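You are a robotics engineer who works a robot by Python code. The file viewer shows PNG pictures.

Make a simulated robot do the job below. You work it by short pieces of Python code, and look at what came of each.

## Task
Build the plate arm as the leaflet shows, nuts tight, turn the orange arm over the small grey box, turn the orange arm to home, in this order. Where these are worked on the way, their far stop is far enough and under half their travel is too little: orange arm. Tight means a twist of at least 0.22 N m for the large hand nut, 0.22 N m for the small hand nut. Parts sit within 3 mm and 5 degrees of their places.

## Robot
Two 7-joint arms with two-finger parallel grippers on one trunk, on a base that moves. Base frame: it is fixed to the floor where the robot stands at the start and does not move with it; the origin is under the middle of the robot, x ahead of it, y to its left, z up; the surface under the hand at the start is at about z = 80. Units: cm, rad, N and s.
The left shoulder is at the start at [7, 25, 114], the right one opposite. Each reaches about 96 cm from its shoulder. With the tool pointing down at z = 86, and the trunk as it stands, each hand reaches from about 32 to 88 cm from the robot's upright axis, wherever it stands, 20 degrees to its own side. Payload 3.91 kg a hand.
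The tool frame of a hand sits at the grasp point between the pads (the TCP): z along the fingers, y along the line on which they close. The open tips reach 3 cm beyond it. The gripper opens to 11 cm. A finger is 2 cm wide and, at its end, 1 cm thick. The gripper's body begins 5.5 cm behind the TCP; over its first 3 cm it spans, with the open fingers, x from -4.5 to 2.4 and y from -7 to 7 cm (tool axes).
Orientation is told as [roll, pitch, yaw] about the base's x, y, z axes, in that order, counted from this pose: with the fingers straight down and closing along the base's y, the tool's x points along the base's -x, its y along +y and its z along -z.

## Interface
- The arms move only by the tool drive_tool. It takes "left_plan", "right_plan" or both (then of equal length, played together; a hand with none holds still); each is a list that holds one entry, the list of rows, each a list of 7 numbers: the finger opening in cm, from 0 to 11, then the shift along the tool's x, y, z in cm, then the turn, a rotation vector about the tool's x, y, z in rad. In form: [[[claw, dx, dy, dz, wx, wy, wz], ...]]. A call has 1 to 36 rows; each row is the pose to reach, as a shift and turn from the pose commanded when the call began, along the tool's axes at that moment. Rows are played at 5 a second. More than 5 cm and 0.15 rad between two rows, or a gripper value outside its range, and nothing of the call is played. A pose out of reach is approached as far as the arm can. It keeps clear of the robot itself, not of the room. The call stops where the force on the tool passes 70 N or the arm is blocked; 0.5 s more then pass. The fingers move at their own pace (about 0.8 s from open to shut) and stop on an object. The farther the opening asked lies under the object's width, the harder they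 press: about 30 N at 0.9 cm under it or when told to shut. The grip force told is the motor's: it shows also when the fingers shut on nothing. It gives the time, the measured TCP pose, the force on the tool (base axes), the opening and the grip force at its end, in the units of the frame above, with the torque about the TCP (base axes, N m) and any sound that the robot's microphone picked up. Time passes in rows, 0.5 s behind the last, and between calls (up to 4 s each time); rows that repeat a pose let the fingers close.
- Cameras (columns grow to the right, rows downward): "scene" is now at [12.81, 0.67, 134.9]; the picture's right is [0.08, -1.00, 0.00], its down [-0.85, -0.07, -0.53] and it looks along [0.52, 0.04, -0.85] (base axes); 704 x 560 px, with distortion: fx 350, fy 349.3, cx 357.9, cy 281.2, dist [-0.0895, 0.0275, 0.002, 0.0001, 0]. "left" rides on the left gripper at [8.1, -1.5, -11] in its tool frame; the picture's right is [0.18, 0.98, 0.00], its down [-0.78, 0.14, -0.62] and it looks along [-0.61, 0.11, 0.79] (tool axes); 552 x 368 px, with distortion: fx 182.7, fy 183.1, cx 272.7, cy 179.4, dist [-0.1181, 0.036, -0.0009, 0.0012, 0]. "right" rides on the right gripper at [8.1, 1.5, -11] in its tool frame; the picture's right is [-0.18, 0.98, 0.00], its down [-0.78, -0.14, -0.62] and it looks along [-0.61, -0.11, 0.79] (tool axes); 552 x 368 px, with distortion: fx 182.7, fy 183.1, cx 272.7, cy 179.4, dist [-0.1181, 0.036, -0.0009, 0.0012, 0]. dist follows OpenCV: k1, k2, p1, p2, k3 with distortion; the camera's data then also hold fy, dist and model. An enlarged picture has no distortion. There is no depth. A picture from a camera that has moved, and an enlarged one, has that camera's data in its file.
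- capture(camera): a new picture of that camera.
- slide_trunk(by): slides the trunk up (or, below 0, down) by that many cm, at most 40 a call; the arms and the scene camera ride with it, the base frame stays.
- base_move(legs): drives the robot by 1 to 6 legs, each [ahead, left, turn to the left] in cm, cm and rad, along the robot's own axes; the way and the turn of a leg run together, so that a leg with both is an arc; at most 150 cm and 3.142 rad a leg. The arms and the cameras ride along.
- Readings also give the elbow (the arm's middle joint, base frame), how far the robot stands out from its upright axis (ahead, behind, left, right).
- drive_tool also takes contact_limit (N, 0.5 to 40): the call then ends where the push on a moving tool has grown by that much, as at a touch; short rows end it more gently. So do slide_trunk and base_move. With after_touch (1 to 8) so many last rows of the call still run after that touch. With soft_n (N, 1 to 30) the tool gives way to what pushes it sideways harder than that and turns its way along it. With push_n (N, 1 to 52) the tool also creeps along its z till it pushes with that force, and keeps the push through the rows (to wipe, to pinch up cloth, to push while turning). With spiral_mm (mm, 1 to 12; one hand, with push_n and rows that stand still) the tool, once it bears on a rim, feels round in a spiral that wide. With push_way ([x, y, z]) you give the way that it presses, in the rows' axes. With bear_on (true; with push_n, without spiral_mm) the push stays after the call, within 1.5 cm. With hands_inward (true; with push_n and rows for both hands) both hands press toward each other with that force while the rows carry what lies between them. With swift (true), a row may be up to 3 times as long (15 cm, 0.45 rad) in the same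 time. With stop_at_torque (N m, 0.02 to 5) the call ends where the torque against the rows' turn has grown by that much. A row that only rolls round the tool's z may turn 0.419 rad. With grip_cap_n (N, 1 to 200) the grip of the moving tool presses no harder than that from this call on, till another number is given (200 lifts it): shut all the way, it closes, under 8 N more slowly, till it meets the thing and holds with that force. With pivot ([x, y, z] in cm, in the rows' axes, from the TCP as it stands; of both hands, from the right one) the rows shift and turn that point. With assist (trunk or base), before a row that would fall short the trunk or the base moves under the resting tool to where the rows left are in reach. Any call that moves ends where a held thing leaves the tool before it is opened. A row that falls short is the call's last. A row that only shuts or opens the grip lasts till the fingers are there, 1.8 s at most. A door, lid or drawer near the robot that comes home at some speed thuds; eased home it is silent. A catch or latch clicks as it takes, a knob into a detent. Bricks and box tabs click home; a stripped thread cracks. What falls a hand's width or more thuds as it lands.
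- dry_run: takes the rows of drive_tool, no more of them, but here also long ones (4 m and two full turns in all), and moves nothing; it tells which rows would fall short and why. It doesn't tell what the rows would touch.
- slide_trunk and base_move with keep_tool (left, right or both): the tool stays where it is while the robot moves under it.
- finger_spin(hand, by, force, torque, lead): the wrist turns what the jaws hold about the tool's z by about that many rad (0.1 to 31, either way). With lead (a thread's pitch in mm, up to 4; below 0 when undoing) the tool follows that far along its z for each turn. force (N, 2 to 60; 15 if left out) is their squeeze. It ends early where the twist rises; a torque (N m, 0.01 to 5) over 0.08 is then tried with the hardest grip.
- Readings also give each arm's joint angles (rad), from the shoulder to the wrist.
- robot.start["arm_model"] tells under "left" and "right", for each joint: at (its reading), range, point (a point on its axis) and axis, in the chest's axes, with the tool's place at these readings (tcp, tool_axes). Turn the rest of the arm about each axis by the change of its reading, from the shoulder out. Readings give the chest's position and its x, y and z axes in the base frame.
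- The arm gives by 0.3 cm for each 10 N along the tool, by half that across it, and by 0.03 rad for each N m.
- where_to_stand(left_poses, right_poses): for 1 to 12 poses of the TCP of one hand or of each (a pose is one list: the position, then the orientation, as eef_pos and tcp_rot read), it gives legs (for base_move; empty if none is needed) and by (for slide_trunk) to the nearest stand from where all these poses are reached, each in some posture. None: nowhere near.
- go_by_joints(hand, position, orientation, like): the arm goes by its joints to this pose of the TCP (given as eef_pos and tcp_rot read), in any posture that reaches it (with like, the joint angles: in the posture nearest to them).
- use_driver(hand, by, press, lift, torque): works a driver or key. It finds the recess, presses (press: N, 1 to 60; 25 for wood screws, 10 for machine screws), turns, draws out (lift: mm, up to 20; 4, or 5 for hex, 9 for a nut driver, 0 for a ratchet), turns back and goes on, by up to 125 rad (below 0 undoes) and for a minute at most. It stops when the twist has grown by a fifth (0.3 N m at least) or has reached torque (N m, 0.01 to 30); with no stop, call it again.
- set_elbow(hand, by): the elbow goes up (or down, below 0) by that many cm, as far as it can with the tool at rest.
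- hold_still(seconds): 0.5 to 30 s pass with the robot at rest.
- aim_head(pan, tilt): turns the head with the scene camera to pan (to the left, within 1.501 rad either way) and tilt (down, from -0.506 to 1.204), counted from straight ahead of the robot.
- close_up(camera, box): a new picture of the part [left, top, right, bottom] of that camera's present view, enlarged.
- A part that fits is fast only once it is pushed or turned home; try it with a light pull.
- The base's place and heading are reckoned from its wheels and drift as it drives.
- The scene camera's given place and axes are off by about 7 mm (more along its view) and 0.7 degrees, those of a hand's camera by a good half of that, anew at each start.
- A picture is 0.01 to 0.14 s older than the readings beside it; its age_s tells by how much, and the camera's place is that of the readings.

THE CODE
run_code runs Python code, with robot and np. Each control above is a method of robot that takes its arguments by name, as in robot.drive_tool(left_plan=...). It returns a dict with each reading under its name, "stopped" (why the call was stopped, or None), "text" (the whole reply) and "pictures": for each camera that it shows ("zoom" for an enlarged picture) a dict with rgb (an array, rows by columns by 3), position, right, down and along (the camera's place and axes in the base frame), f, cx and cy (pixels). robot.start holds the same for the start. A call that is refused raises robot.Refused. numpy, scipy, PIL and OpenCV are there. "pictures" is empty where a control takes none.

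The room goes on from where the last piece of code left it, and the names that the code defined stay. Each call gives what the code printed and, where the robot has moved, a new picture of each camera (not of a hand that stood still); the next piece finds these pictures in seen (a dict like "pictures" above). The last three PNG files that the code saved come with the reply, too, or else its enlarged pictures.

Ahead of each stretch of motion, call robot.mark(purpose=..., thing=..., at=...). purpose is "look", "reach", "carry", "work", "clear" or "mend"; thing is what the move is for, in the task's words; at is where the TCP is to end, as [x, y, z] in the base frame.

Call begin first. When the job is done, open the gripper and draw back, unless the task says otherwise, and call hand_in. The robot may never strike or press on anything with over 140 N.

Request:
begin()

```text
The code runs in /workdir/runs/start0.
time: 0.0
left_eef_pos: [62.26, 33.96, 109.65]
left_tcp_rot: [0.0, 0.001, 0.0]
left_wrist_force: [-0.2, -0.5, 0.8]
left_wrist_torque: [0.01, 0.02, -0.01]
left_width: 11.03
left_gripper_force: 0.1
left_joint angles: [1.51, 0.846, -1.082, 1.567, 1.522, -2.012, 0.698]
left_elbow: [34.76, 53.83, 113.1]
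right_eef_pos: [39.77, -14.82, 107.53]
right_tcp_rot: [-0.002, 0.003, -0.002]
right_wrist_force: [0.3, -0.1, 0.1]
right_wrist_torque: [0.0, 0.02, -0.03]
right_width: 10.99
right_gripper_force: 0.0
right_joint angles: [1.566, 0.716, -1.154, 2.274, 1.841, -1.887, 1.6]
right_elbow: [38.12, -49.85, 114.69]
trunk travel left (down, up): [-57.5, 36.5]
robot x, y, heading: [0.31, -0.13, -0.002]
stands out: [68.0, 29.0, 62.3, 57.8]
chest position: [0.42, 0.07, 113.95]
chest axes: [[1.0, 0.0, -0.0039], [0.0, 1.0, -0.0005], [0.0039, 0.0005, 1.0]]
head pan, tilt: [0.084, 1.014]
at 0 s; pictures: scene, right, left
```

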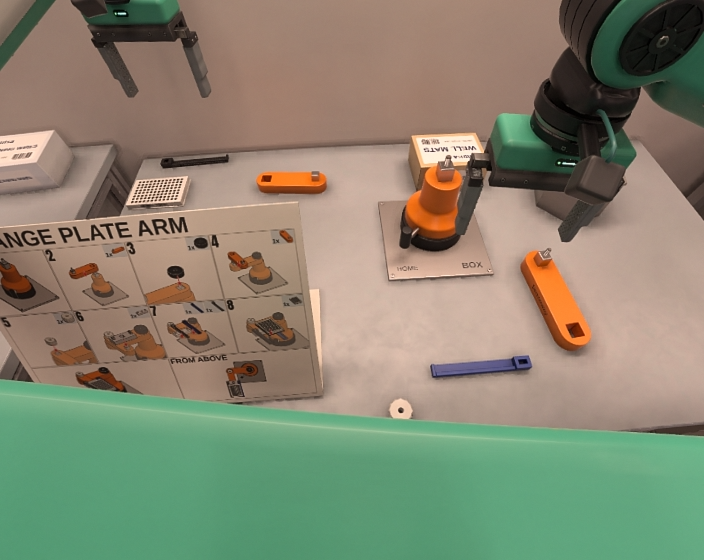

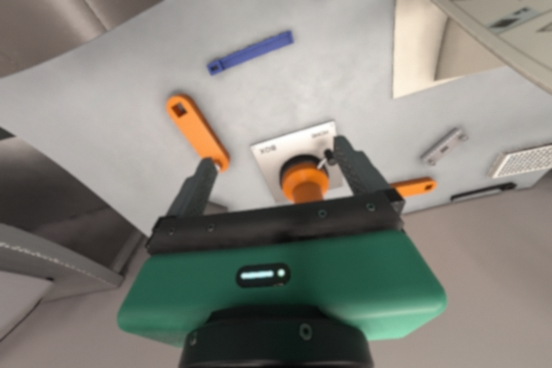

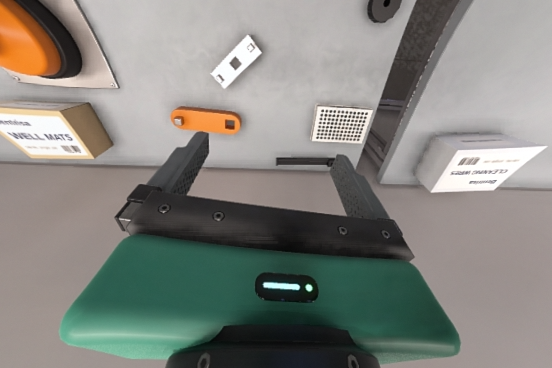

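```python
print(robot.start.keys())
for k,v in robot.start['pictures'].items():
    print(k,{a:b for a,b in v.items() if a!='rgb'})
from PIL import Image
def sv(r,name):
    im=r['pictures']['zoom']['rgb'] if 'zoom' in r['pictures'] else list(r['pictures'].values())[0]['rgb']
    Image.fromarray(np.asarray(im,dtype=np.uint8)).save(name); return r
r=sv(robot.close_up(camera='scene',box=[0,195,170,330]),'a.png')
print(r['text'])
r=sv(robot.close_up(camera='scene',box=[150,195,320,330]),'b.png')
r=sv(robot.close_up(camera='scene',box=[0,290,170,425]),'c.png')
```

```text
dict_keys(['stopped', 'text', 'time', 'left_eef_pos', 'left_tcp_rot', 'left_wrist_force', 'left_wrist_torque', 'left_width', 'left_gripper_force', 'left_joint angles', 'left_elbow', 'right_eef_pos', 'right_tcp_rot', 'right_wrist_force', 'right_wrist_torque', 'right_width', 'right_gripper_force', 'right_joint angles', 'right_elbow', 'trunk travel left (down, up)', 'robot x, y, heading', 'stands out', 'chest position', 'chest axes', 'head pan, tilt', 'pictures', 'arm_model'])
scene {'position': array([ 12.81,   0.67, 134.9 ]), 'right': array([ 8.340e-02, -9.965e-01,  1.000e-04]), 'down': array([-0.848 , -0.071 , -0.5253]), 'along': array([ 0.5235,  0.0437, -0.8509]), 'f': 350.0, 'cx': 357.9, 'cy': 281.2, 'fy': 349.3, 'dist': array([-0.0895,  0.0275,  0.002 ,  0.0001,  0.    ]), 'model': 'radial', 'age_s': 0.079}
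right {'position': array([ 31.72, -13.42, 118.59]), 'right': array([ 0.179 ,  0.9838, -0.0013]), 'down': array([ 0.7764, -0.1405,  0.6144]), 'along': array([ 0.6043, -0.1109, -0.789 ]), 'f': 182.7, 'cx': 272.7, 'cy': 179.4, 'fy': 183.1, 'dist': array([-0.1181,  0.036 , -0.0009,  0.0012,  0.    ]), 'model': 'radial', 'age_s': 0.097}
left {'position': array([ 54.12,  32.32, 120.94]), 'right': array([-0.1777,  0.9841,  0.0018]), 'down': array([0.7766, 0.1392, 0.6144]), 'along': array([ 0.6043,  0.1107, -0.789 ]), 'f': 182.7, 'cx': 272.7, 'cy': 179.4, 'fy': 183.1, 'dist': array([-0.1181,  0.036 , -0.0009,  0.0012,  0.    ]), 'model': 'radial', 'age_s': 0.068}
3.66 times; it has an f, cx and cy of its own
at 0 s; pictures: a.png, b.png, c.png
```

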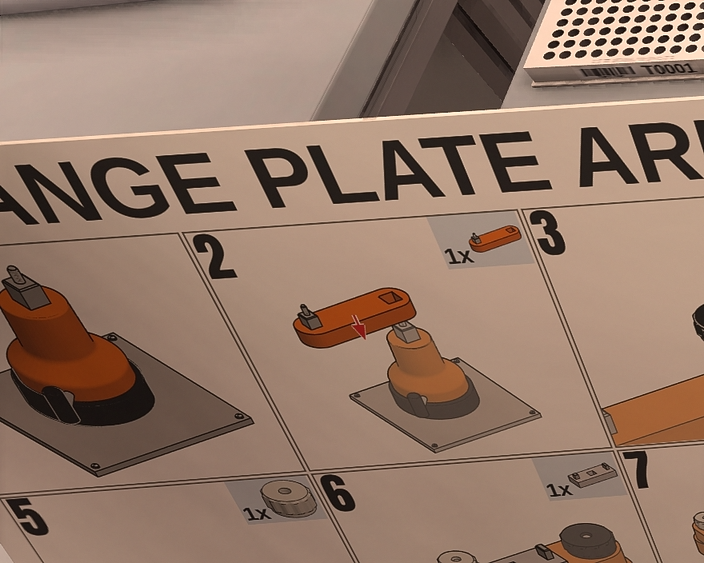

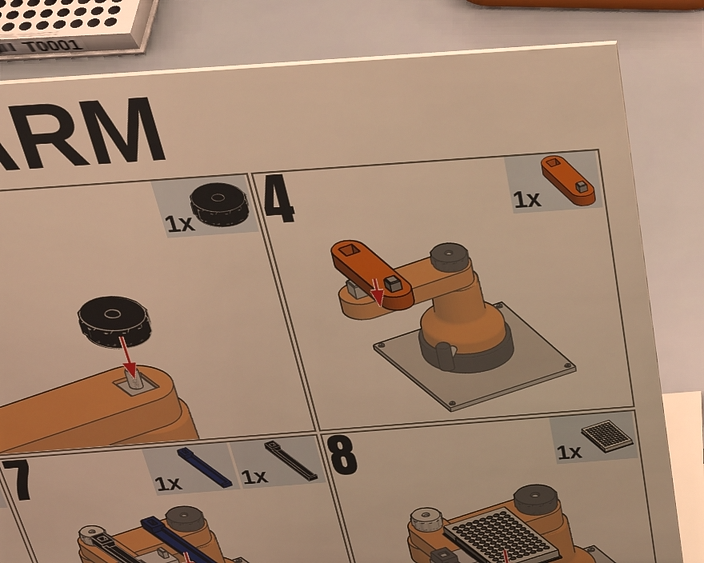

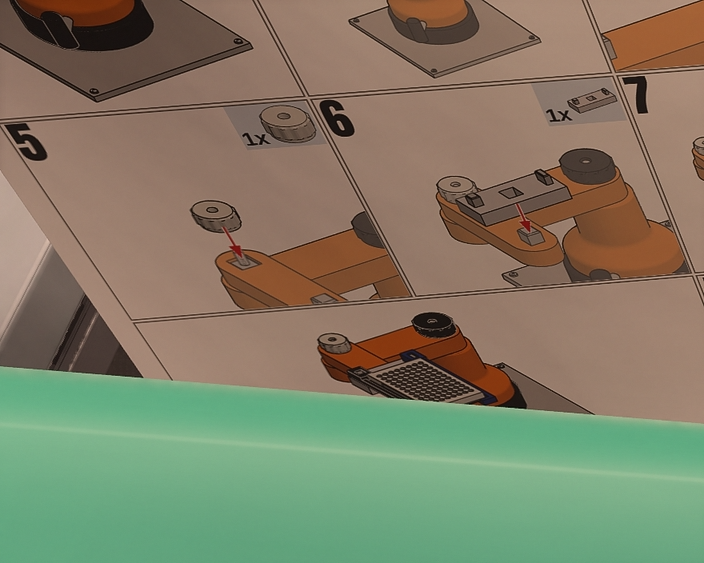

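```python
r=sv(robot.close_up(camera='scene',box=[145,290,240,365]),'a.png')
r=sv(robot.close_up(camera='scene',box=[220,285,320,360]),'b.png')
r=sv(robot.close_up(camera='scene',box=[195,345,290,410]),'c.png')
```

```text
at 0 s; pictures: a.png, b.png, c.png
```

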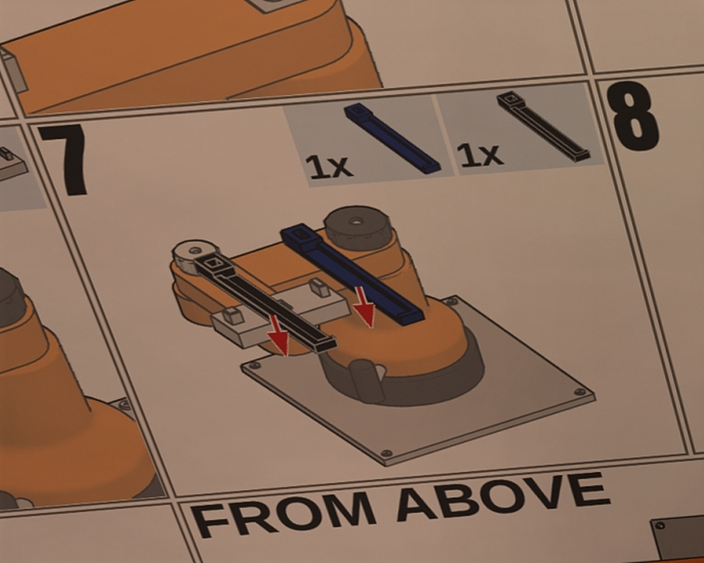

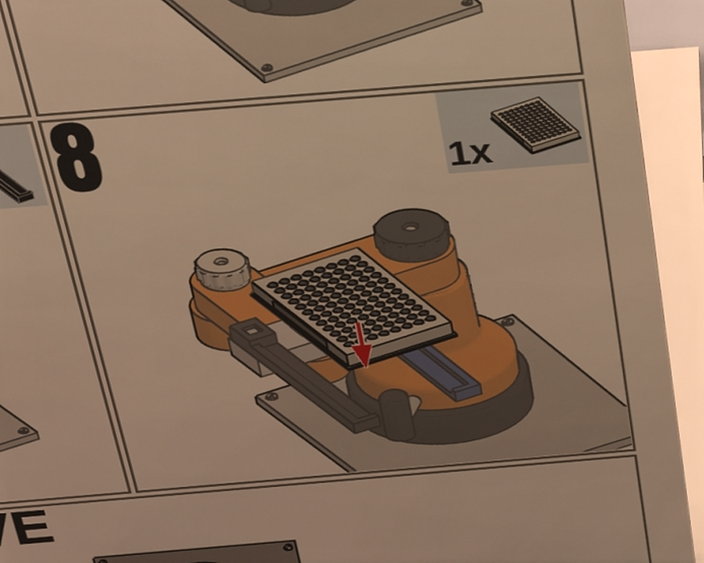

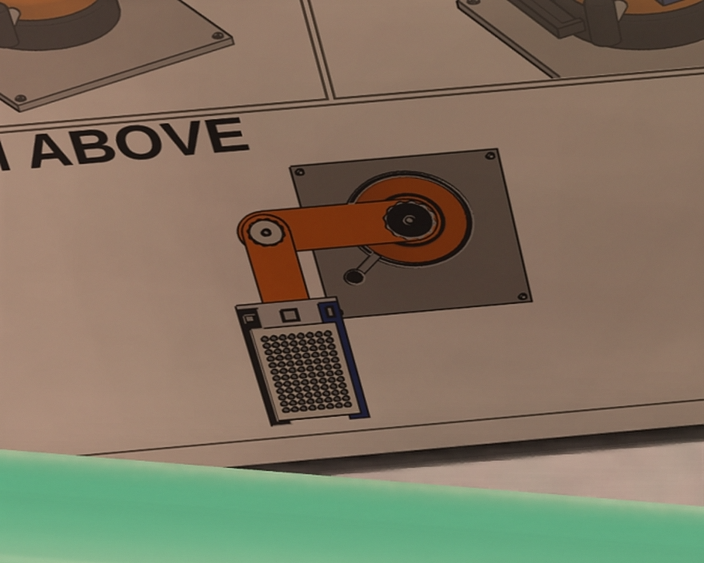

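```python
r=sv(robot.close_up(camera='scene',box=[360,140,520,290]),'a.png')
r=sv(robot.close_up(camera='scene',box=[420,230,620,390]),'b.png')
r=sv(robot.close_up(camera='scene',box=[120,110,340,240]),'c.png')
```

```text
at 0 s; pictures: a.png, b.png, c.png
```

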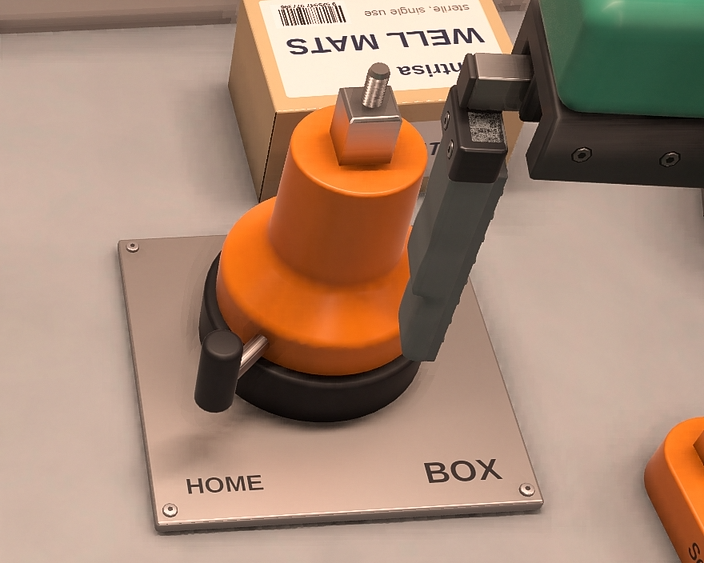

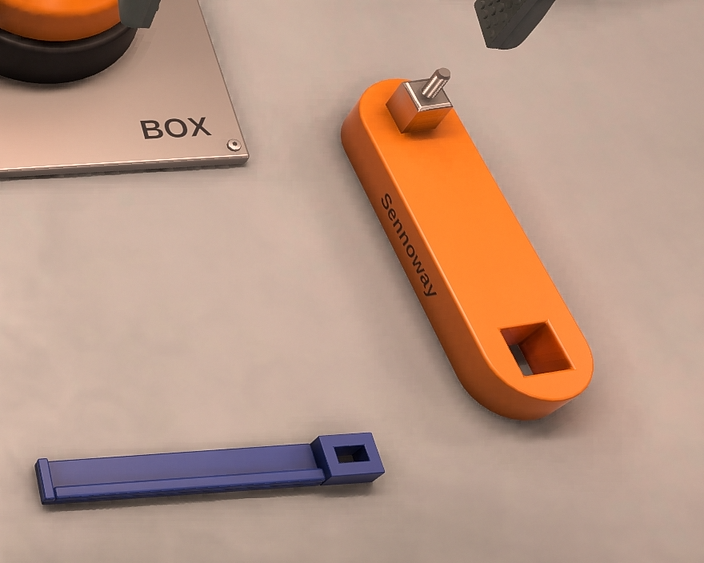

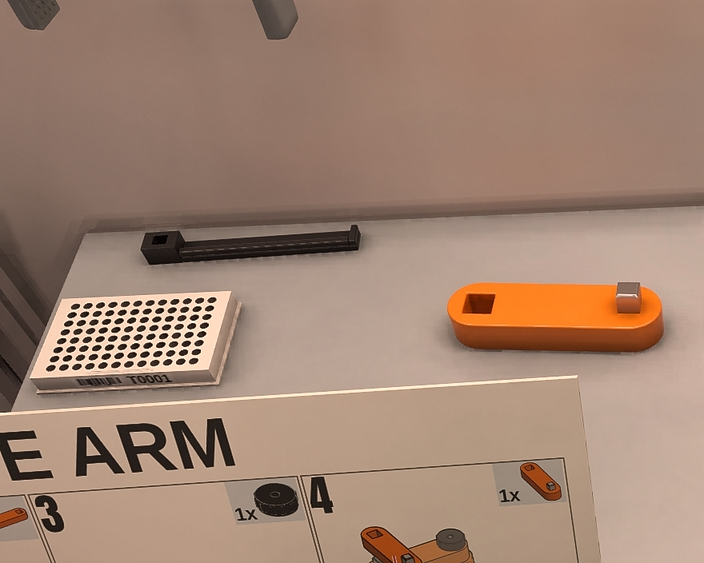

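```python
r=sv(robot.close_up(camera='left',box=[150,20,290,140]),'a.png')
r=sv(robot.close_up(camera='left',box=[260,80,400,180]),'b.png')
r=sv(robot.close_up(camera='left',box=[320,0,440,80]),'c.png')
```

```text
at 0 s; pictures: a.png, b.png, c.png
```

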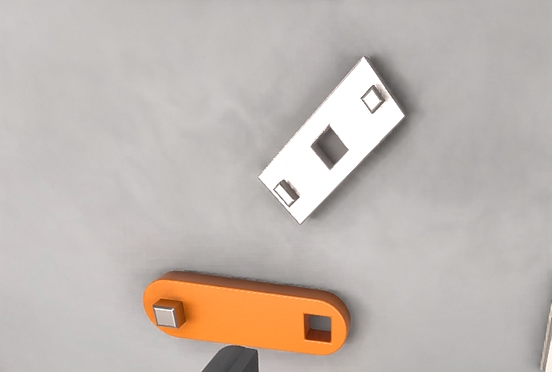

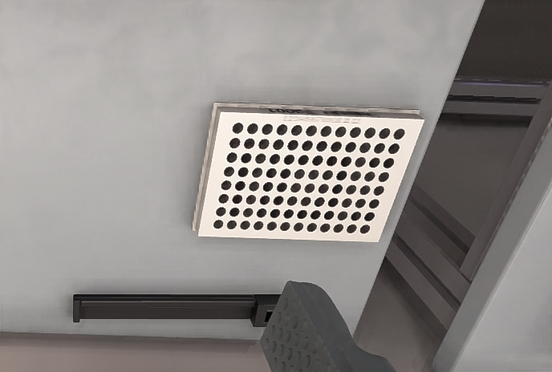

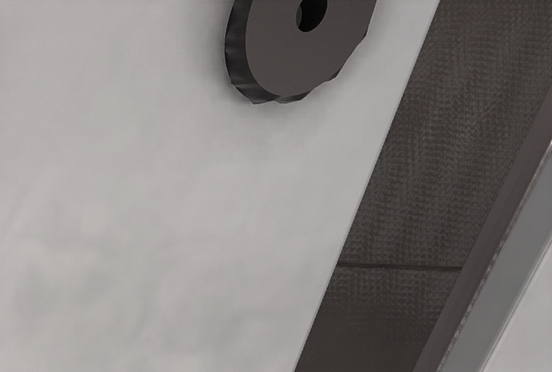

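```python
import cv2, json
from scipy.spatial.transform import Rotation as Rot
from PIL import Image, ImageDraw
np.set_printoptions(precision=3,suppress=True,linewidth=160)
def ray(p,u,v):
    K=np.array([[p['f'],0,p['cx']],[0,p.get('fy',p['f']),p['cy']],[0,0,1.]])
    d=p.get('dist',None)
    if d is not None and np.any(np.array(d)!=0):
        xy=cv2.undistortPointsIter(np.array([[[u,v]]],float),K,np.array(d,float),None,None,(3,100,1e-9))[0,0]
    else: xy=[(u-K[0,2])/K[0,0],(v-K[1,2])/K[1,1]]
    r=np.array(p['right'])*xy[0]+np.array(p['down'])*xy[1]+np.array(p['along'])
    return np.array(p['position'],float), r/np.linalg.norm(r)
def onz(p,u,v,z):
    o,r=ray(p,u,v); return o+r*(z-o[2])/r[2]
def proj(p,P):
    P=np.atleast_2d(P)-np.array(p['position'])
    c=np.stack([P@p['right'],P@p['down'],P@p['along']],1)
    K=np.array([[p['f'],0,p['cx']],[0,p.get('fy',p['f']),p['cy']],[0,0,1.]])
    d=p.get('dist',None); d=np.zeros(5) if d is None else np.array(d,float)
    return cv2.projectPoints(c.astype(float),np.zeros(3),np.zeros(3),K,d)[0][:,0]
def tri(*obs):
    A=np.zeros((3,3));b=np.zeros(3);R=[]
    for p,u,v in obs:
        o,r=ray(p,u,v);M=np.eye(3)-np.outer(r,r);A+=M;b+=M@o;R.append((o,M))
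    X=np.linalg.solve(A,b)
    return X,[float(np.linalg.norm(M@(X-o))) for o,M in R]
def zoom(cam,box,name=None):
    r=robot.close_up(camera=cam,box=[int(round(b)) for b in box]); p=r['pictures']['zoom']
    if name: Image.fromarray(np.asarray(p['rgb'],dtype=np.uint8)).save(name)
    return p
S0=robot.start['pictures']
sc,L0,R0=S0['scene'],S0['left'],S0['right']
print('blue', tri((sc,521,362),(R0,215,67)))
print('blue end', tri((sc,433,371),(R0,291,37)))
print('long hole', tri((sc,575,330),(R0,178,109)))
print('plate corner BOX', tri((sc,494,274),(R0,251,145)))
print('plate corner HOME', tri((sc,389,279),(R0,334,121)))
print('short hole', tri((sc,267,179),(L0,230,124)), tri((sc,267,179),(R0,429,185)))
print('short peg', tri((sc,316,174),(L0,178,121)))
print('palm hole', tri((R0,444,146),(L0,235,63)))
for n,(p,u,v) in dict(wnut=(sc,400,409),bnut=(L0,385,5),plate=(sc,158,192),blk=(sc,166,162),box=(sc,565,205),leafTR=(sc,298,203),leafBR=(sc,323,397),tab1=(sc,640,430),tab2=(sc,640,145)).items():
    print(n,onz(p,u,v,80),onz(p,u,v,81.5))
print(json.dumps(robot.start['arm_model'],default=lambda o:np.array(o).tolist()))
p=zoom('right',[380,0,552,130],'a.png')
p=zoom('scene',[500,140,660,260],'b.png')
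p=zoom('scene',[370,385,430,430],'c.png')
```

```text
blue (array([ 33.134, -24.571,  80.23 ]), [0.12479705187355615, 0.12479705187356073])
blue end (array([ 31.065, -10.092,  78.977]), [0.03340448582075732, 0.033404485820750854])
long hole (array([ 38.463, -33.663,  82.699]), [0.17846160944210349, 0.17846160944209208])
plate corner BOX (array([ 50.264, -21.997,  80.134]), [0.006667160973403857, 0.006667160973411656])
plate corner HOME (array([48.512, -2.318, 78.391]), [0.05061941244172489, 0.05061941244172031])
short hole (array([70.406, 25.683, 81.817]), [0.016946552017195506, 0.01694655201717511]) (array([71.994, 26.447, 79.987]), [0.25720283845514424, 0.2572028384551338])
short peg (array([70.815, 14.621, 83.484]), [0.04601315820189912, 0.04601315820190605])
palm hole (array([58.437, 25.58 , 80.008]), [0.0852394000906088, 0.08523940009062425])
wnut [24.369 -4.782 80.   ] [24.054 -4.633 81.5  ]
bnut [44.68  50.321 80.   ] [45.026 49.661 81.5  ]
plate [66.74  50.945 80.   ] [65.267 49.571 81.5  ]
blk [77.016 53.206 80.   ] [75.262 51.77  81.5  ]
box [ 70.341 -40.634  80.   ] [ 68.769 -39.505  81.5  ]
leafTR [65.337 18.038 80.   ] [63.901 17.563 81.5  ]
leafBR [25.195  7.102 80.   ] [24.857  6.926 81.5  ]
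tab1 [ 23.574 -41.769  80.   ] [ 23.28  -40.609  81.5  ]
tab2 [ 95.217 -67.202  80.   ] [ 92.966 -65.348  81.5  ]
{"left": {"at": [1.50971, 0.84648, -1.08141, 1.56661, 1.52193, -2.01184, 0.69848], "range": [[-1.15192, 2.96706], [-0.40143, 2.56563], [-2.56563, 2.56563], [0.03491, 2.51327], [-2.86234, 2.86234], [-2.00713, 2.00713], [-3.00197, 3.00197]], "point": [[6.56, 17.39, 0.07], [6.56, 24.95, 0.07], [14.5, 33.94, -0.38], [34.39, 53.74, -0.57], [43.87, 48.35, 4.46], [61.22, 33.71, 15.31], [61.26, 33.72, 9.81]], "axis": [[0.0, -1.0, -0.0005], [0.0571, -0.0005, 0.9984], [-0.6615, -0.749, 0.0375], [0.3011, -0.3111, -0.9014], [-0.6896, 0.5818, -0.4312], [-0.6431, -0.7658, -0.0048], [-0.0067, -0.0006, 1.0]], "slides": [false, false, false, false, false, false, false], "tcp": [61.35, 33.73, -3.69], "tool_axes": [[-1.0, 0.0, -0.0067], [-0.0001, 1.0, 0.0006], [0.0067, 0.0006, -1.0]]}, "right": {"at": [1.56626, 0.71611, -1.15349, 2.27329, 1.8422, -1.88618, 1.60047], "range": [[-1.15192, 2.96706], [-0.40143, 2.56563], [-2.56563, 2.56563], [0.03491, 2.51327], [-2.86234, 2.86234], [-2.00713, 2.00713], [-3.00197, 3.00197]], "point": [[6.56, -17.49, 0.05], [6.56, -25.05, 0.05], [15.61, -32.93, 0.04], [37.93, -49.93, 0.83], [39.51, -38.79, 5.01], [38.78, -14.88, 12.81], [38.82, -14.88, 7.31]], "axis": [[0.0, -1.0, -0.0005], [-0.0007, 0.0005, -1.0], [0.7544, -0.6565, -0.0008], [-0.2654, -0.3061, 0.9142], [-0.0292, 0.9504, 0.3098], [0.9996, 0.0286, 0.0066], [0.0066, -0.0003, -1.0]], "slides": [false, false, false, false, false, false, false], "tcp": [38.9, -14.88, -6.19], "tool_axes": [[-1.0, 0.001, -0.0066], [0.001, 1.0, -0.0003], [0.0066, -0.0003, -1.0]]}}
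at 0 s; pictures: a.png, b.png, c.png
```

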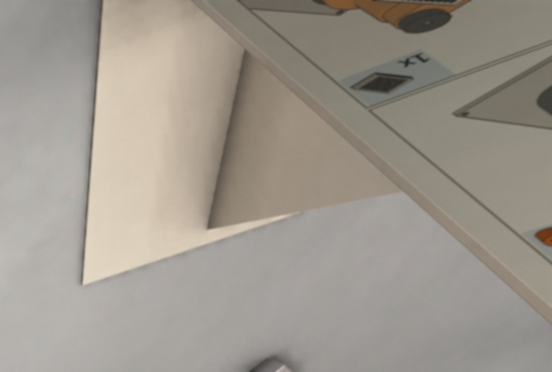

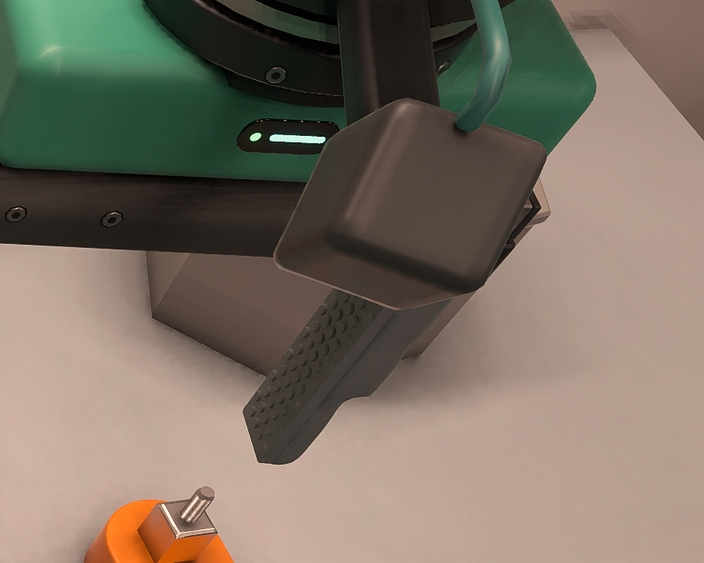

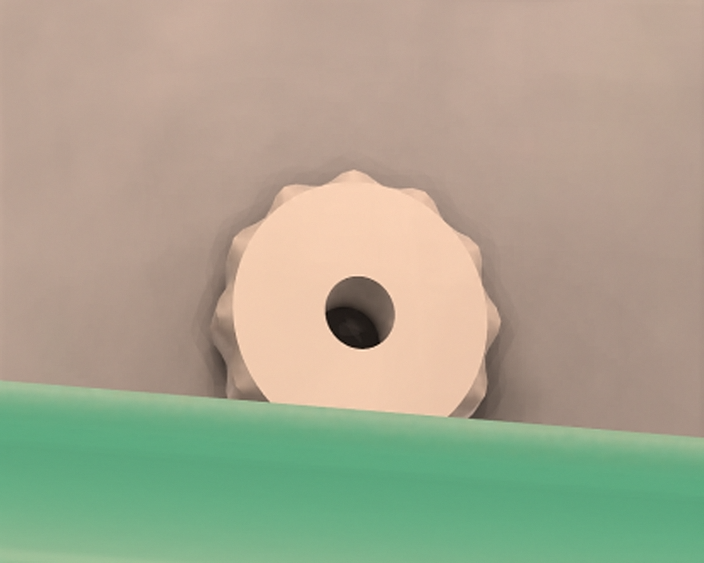

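```python
import time
t=time.time()
p=zoom('scene',[395,145,505,233],'a.png'); print({a:b for a,b in p.items() if a!='rgb'},p['rgb'].shape, time.time()-t)
Zcol=p
p=zoom('right',[150,85,250,180],'b.png'); print({a:b for a,b in p.items() if a!='rgb'},p['rgb'].shape)
p=zoom('right',[240,110,360,210],'c.png'); print({a:b for a,b in p.items() if a!='rgb'},p['rgb'].shape)
```

```text
{'position': array([ 12.81,   0.67, 134.9 ]), 'right': array([ 0.083, -0.997,  0.   ]), 'down': array([-0.848, -0.071, -0.525]), 'along': array([ 0.523,  0.044, -0.851]), 'f': 2134.9, 'cx': -223.7, 'cy': 859.0, 'age_s': 0.079} (563, 704, 3) 1.3471260070800781
{'position': array([ 31.72, -13.42, 118.59]), 'right': array([ 0.179,  0.984, -0.001]), 'down': array([ 0.776, -0.141,  0.614]), 'along': array([ 0.604, -0.111, -0.789]), 'f': 664.8, 'cx': 558.8, 'cy': 369.7, 'age_s': 0.097} (372, 552, 3)
{'position': array([ 31.72, -13.42, 118.59]), 'right': array([ 0.179,  0.984, -0.001]), 'down': array([ 0.776, -0.141,  0.614]), 'along': array([ 0.604, -0.111, -0.789]), 'f': 657.3, 'cx': 172.6, 'cy': 259.1, 'age_s': 0.097} (372, 552, 3)
at 0 s; pictures: a.png, b.png, c.png
```

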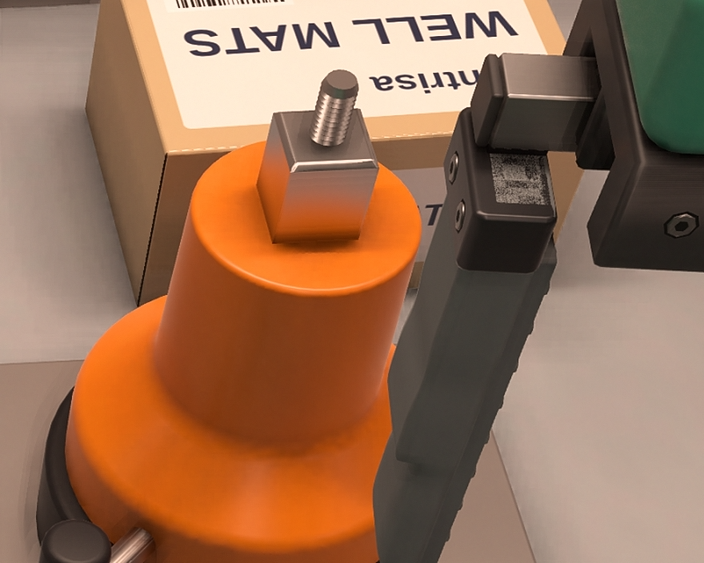

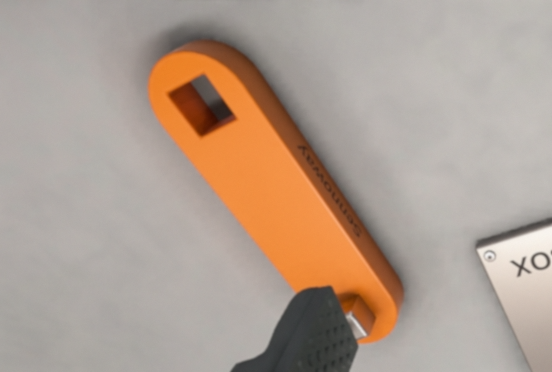

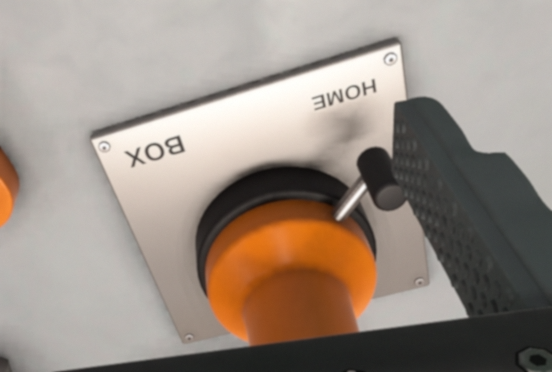

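```python
import pickle,os
BASEF={'scene':350.,'left':182.7,'right':182.7}
SIZE={'scene':(704,560),'left':(552,368),'right':(552,368)}
def mosaic(cam,box,s=5):
    W,H=SIZE[cam]; tw,th=W/s*0.98,H/s*0.98
    nx=max(1,int(np.ceil((box[2]-box[0])/(tw*0.88))));ny=max(1,int(np.ceil((box[3]-box[1])/(th*0.88))))
    tiles=[]
    for i in range(nx):
        for j in range(ny):
            cx=box[0]+(i+.5)*(box[2]-box[0])/nx;cy=box[1]+(j+.5)*(box[3]-box[1])/ny
            l=min(max(0,cx-tw/2),W-tw);t=min(max(0,cy-th/2),H-th)
            tiles.append(zoom(cam,[l,t,l+tw,t+th]))
    f=BASEF[cam]*s
    x0=min(-p['cx']/p['f'] for p in tiles);x1=max((p['rgb'].shape[1]-p['cx'])/p['f'] for p in tiles)
    y0=min(-p['cy']/p['f'] for p in tiles);y1=max((p['rgb'].shape[0]-p['cy'])/p['f'] for p in tiles)
    cx,cy=-x0*f,-y0*f;w,h=int((x1-x0)*f),int((y1-y0)*f)
    acc=np.zeros((h,w,3),np.float32);wt=np.zeros((h,w),np.float32)
    for p in tiles:
        k=f/p['f'];M=np.array([[k,0,cx-k*p['cx']],[0,k,cy-k*p['cy']]])
        hh,ww=p['rgb'].shape[:2]
        yy,xx=np.mgrid[:hh,:ww];m=(np.minimum(np.minimum(xx,ww-1-xx),np.minimum(yy,hh-1-yy))).astype(np.float32)**3+1e-3
        m2=cv2.warpAffine(m,M,(w,h));acc+=cv2.warpAffine(np.asarray(p['rgb'],np.float32),M,(w,h),flags=cv2.INTER_CUBIC)*m2[...,None];wt+=m2
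    q={k:np.array(tiles[0][k],float) for k in('position','right','down','along')}
    q.update(rgb=np.clip(acc/np.maximum(wt,1e-6)[...,None],0,255).astype(np.uint8),f=f,cx=cx,cy=cy,cam=cam)
    return q
def show(p,box,name,up=None,pts=None,lines=None,gamma=1.0,step=None):
    l,t,r,b=[int(round(x)) for x in box]
    if up is None: up=min(1000/(r-l),900/(b-t))
    M=np.array([[up,0,-l*up],[0,up,-t*up]],float)
    src=np.asarray(p['rgb'],np.uint8)
    if up<0.7: src=cv2.GaussianBlur(src,(0,0),0.4/up)
    im=cv2.warpAffine(src,M,(int((r-l)*up),int((b-t)*up)),flags=cv2.INTER_CUBIC)
    if gamma!=1: im=(255*(im/255.)**gamma).astype(np.uint8)
    im=np.ascontiguousarray(im)
    if step is None: step=[s for s in(5,10,20,50,100,200,500) if s*up>=55][0]
    for x in range(int(np.ceil(l/step))*step,r,step):
        X=int((x-l)*up);cv2.line(im,(X,0),(X,8),(255,255,0),1);cv2.putText(im,str(x),(X+2,20),0,0.4,(255,255,0),1,cv2.LINE_AA)
        for y in range(int(np.ceil(t/step))*step,b,step): cv2.circle(im,(X,int((y-t)*up)),1,(0,255,255),-1)
    for y in range(int(np.ceil(t/step))*step,b,step):
        Y=int((y-t)*up);cv2.line(im,(0,Y),(8,Y),(255,255,0),1);cv2.putText(im,str(y),(10,Y+4),0,0.4,(255,255,0),1,cv2.LINE_AA)
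    if pts is not None:
        for q in np.atleast_2d(pts):
            cv2.drawMarker(im,(int(round((q[0]-l)*up)),int(round((q[1]-t)*up))),(0,255,0),cv2.MARKER_CROSS,9,1)
    if lines is not None:
        for ln in lines:
            cv2.polylines(im,[np.round((np.array(ln)-[l,t])*up*16).astype(np.int32)],False,(0,255,0),1,cv2.LINE_AA,4)
    Image.fromarray(im).save(name); return up
t=time.time()
MS0=mosaic('scene',[0,110,660,435],5)
ML0=mosaic('left',[0,0,420,190],4)
MR0=mosaic('right',[140,0,552,225],4)
print(time.time()-t,[m['rgb'].shape for m in(MS0,ML0,MR0)])
for m,n in((MS0,'a'),(ML0,'b'),(MR0,'c')): show(m,[0,0,m['rgb'].shape[1],m['rgb'].shape[0]],n+'.png',up=1400/m['rgb'].shape[1])
```

```text
33.88896155357361 [(1931, 3638, 3), (905, 1910, 3), (1033, 1874, 3)]
at 0 s; pictures: a.png, b.png, c.png
```

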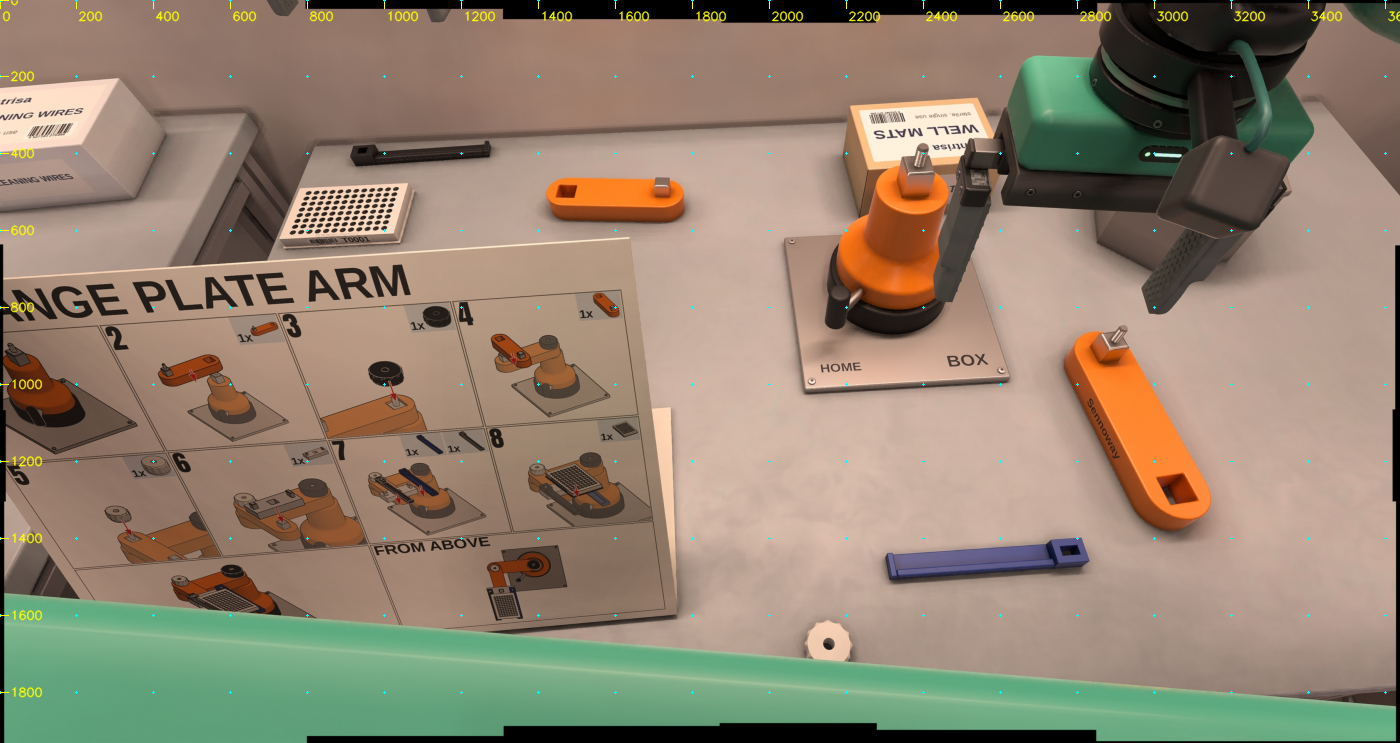

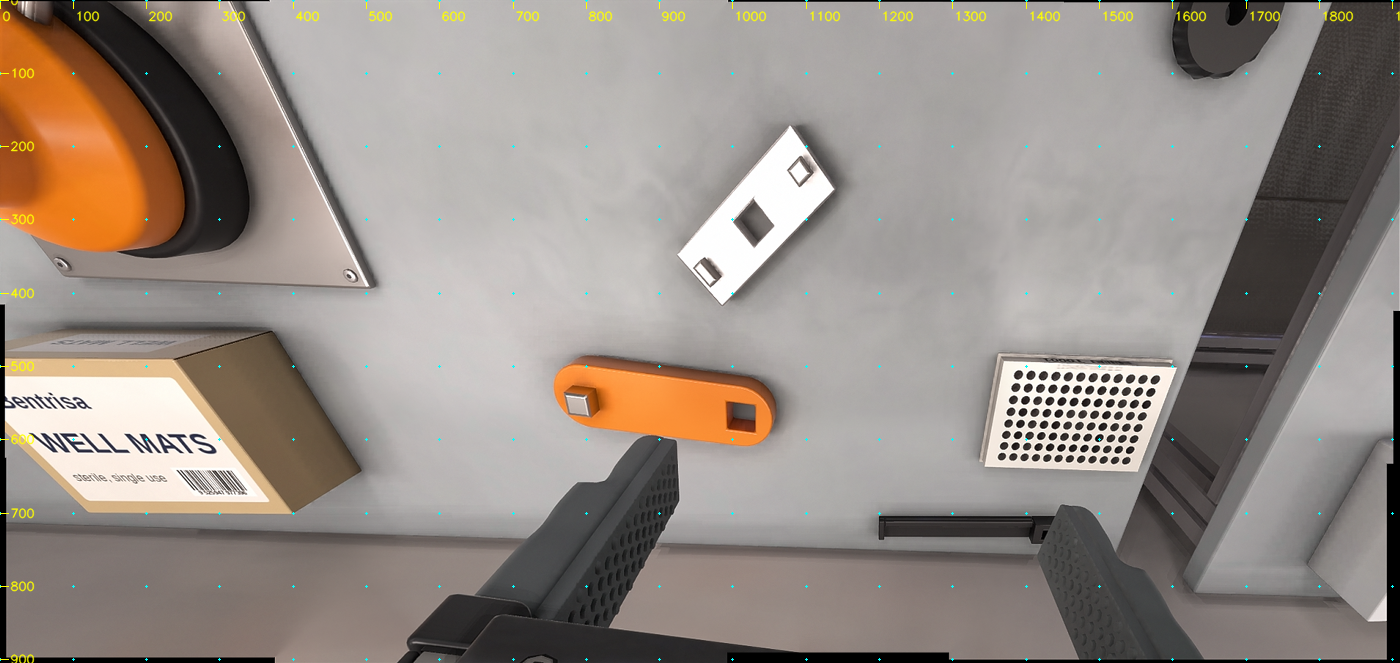

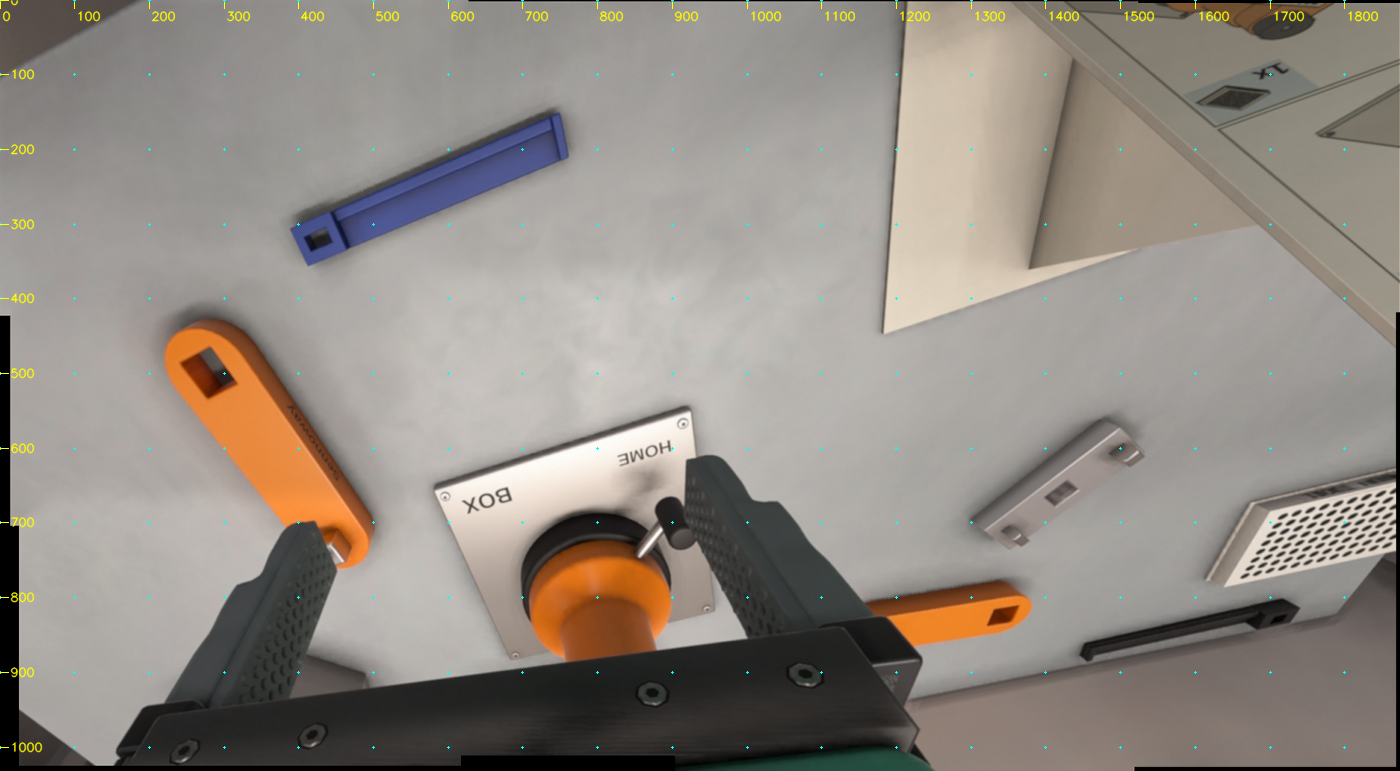

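```python
show(MS0,[2730,820,3190,1400],'a.png',up=1.8)
show(MR0,[200,400,520,780],'b.png',up=2.6)
show(MS0,[2020,580,2660,1050],'c.png',up=1.8)
```

```text
at 0 s; pictures: a.png, b.png, c.png
```

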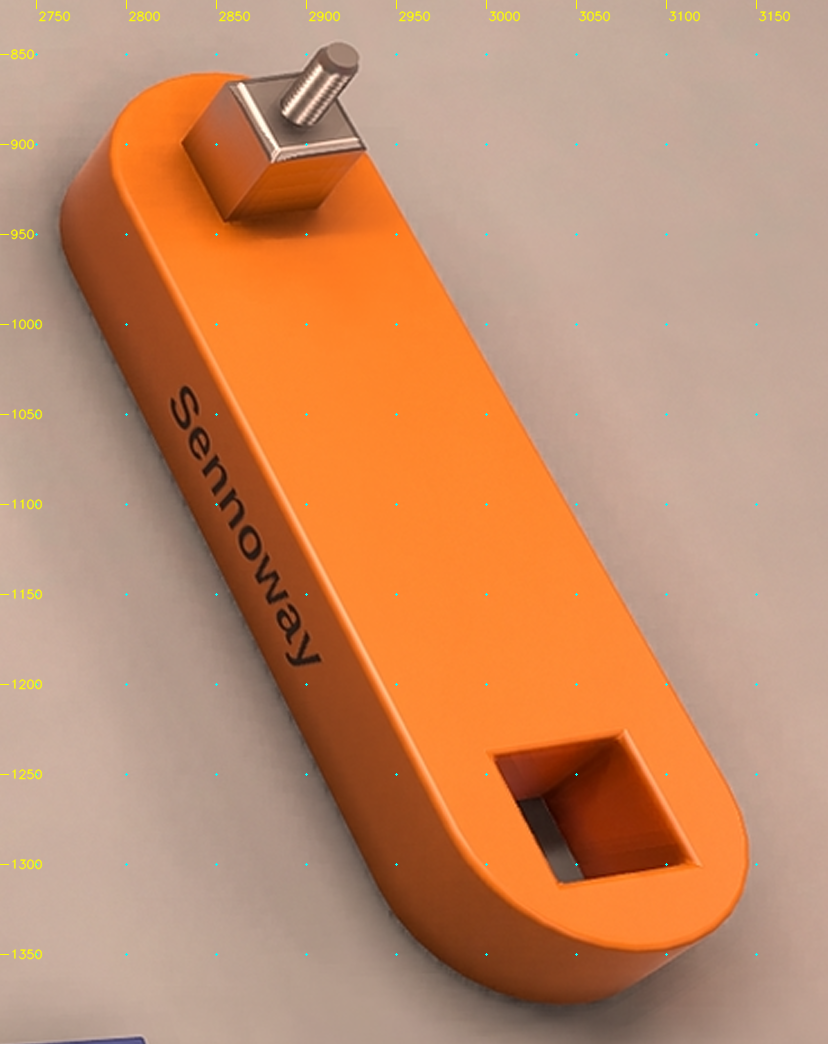

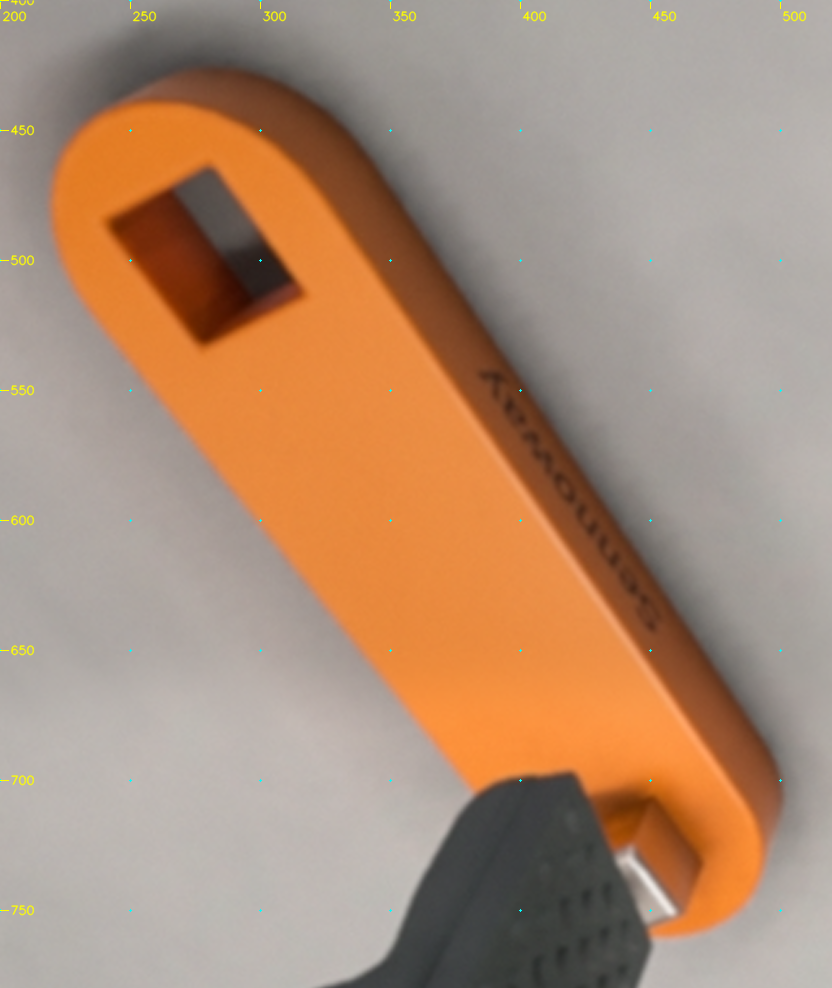

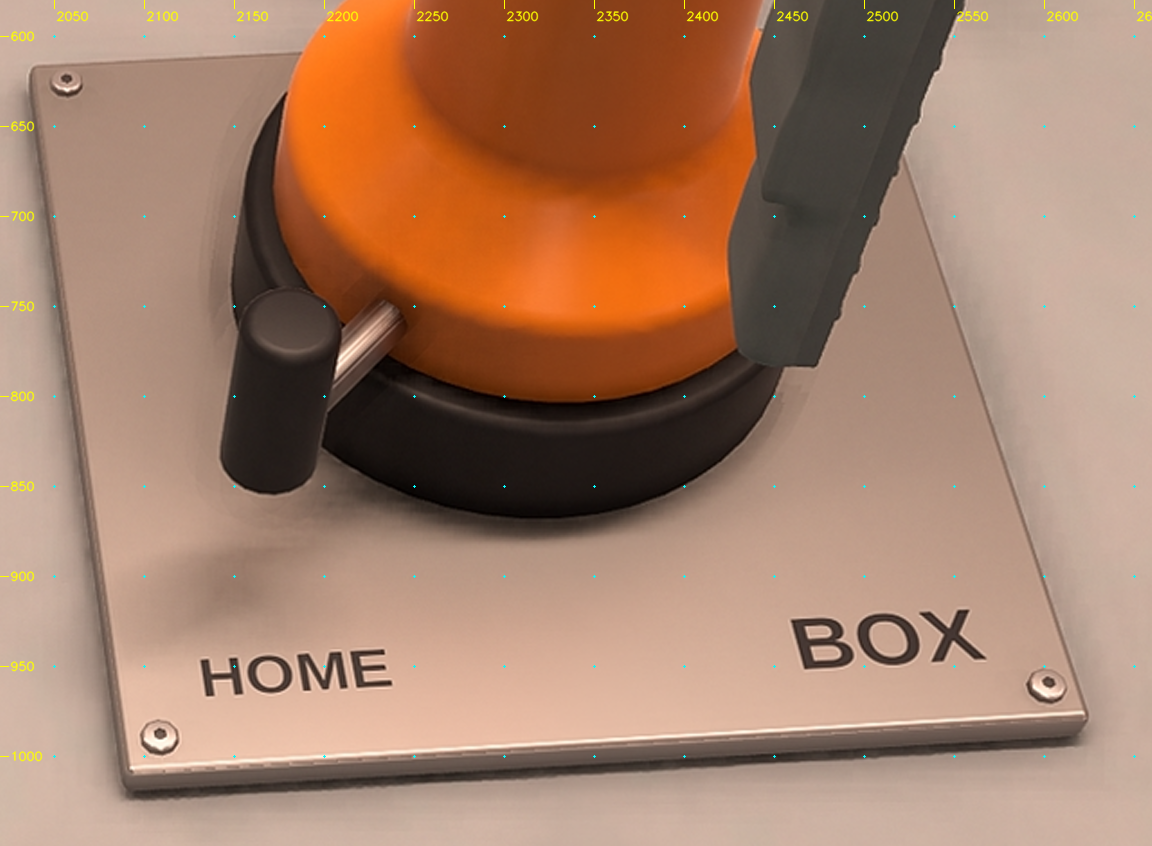

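```python
show(MR0,[560,520,980,900],'a.png',up=2.5)
show(ML0,[20,280,540,420],'b.png',up=2.4)
show(MS0,[2250,350,2490,570],'c.png',up=4)
```

```text
at 0 s; pictures: a.png, b.png, c.png
```

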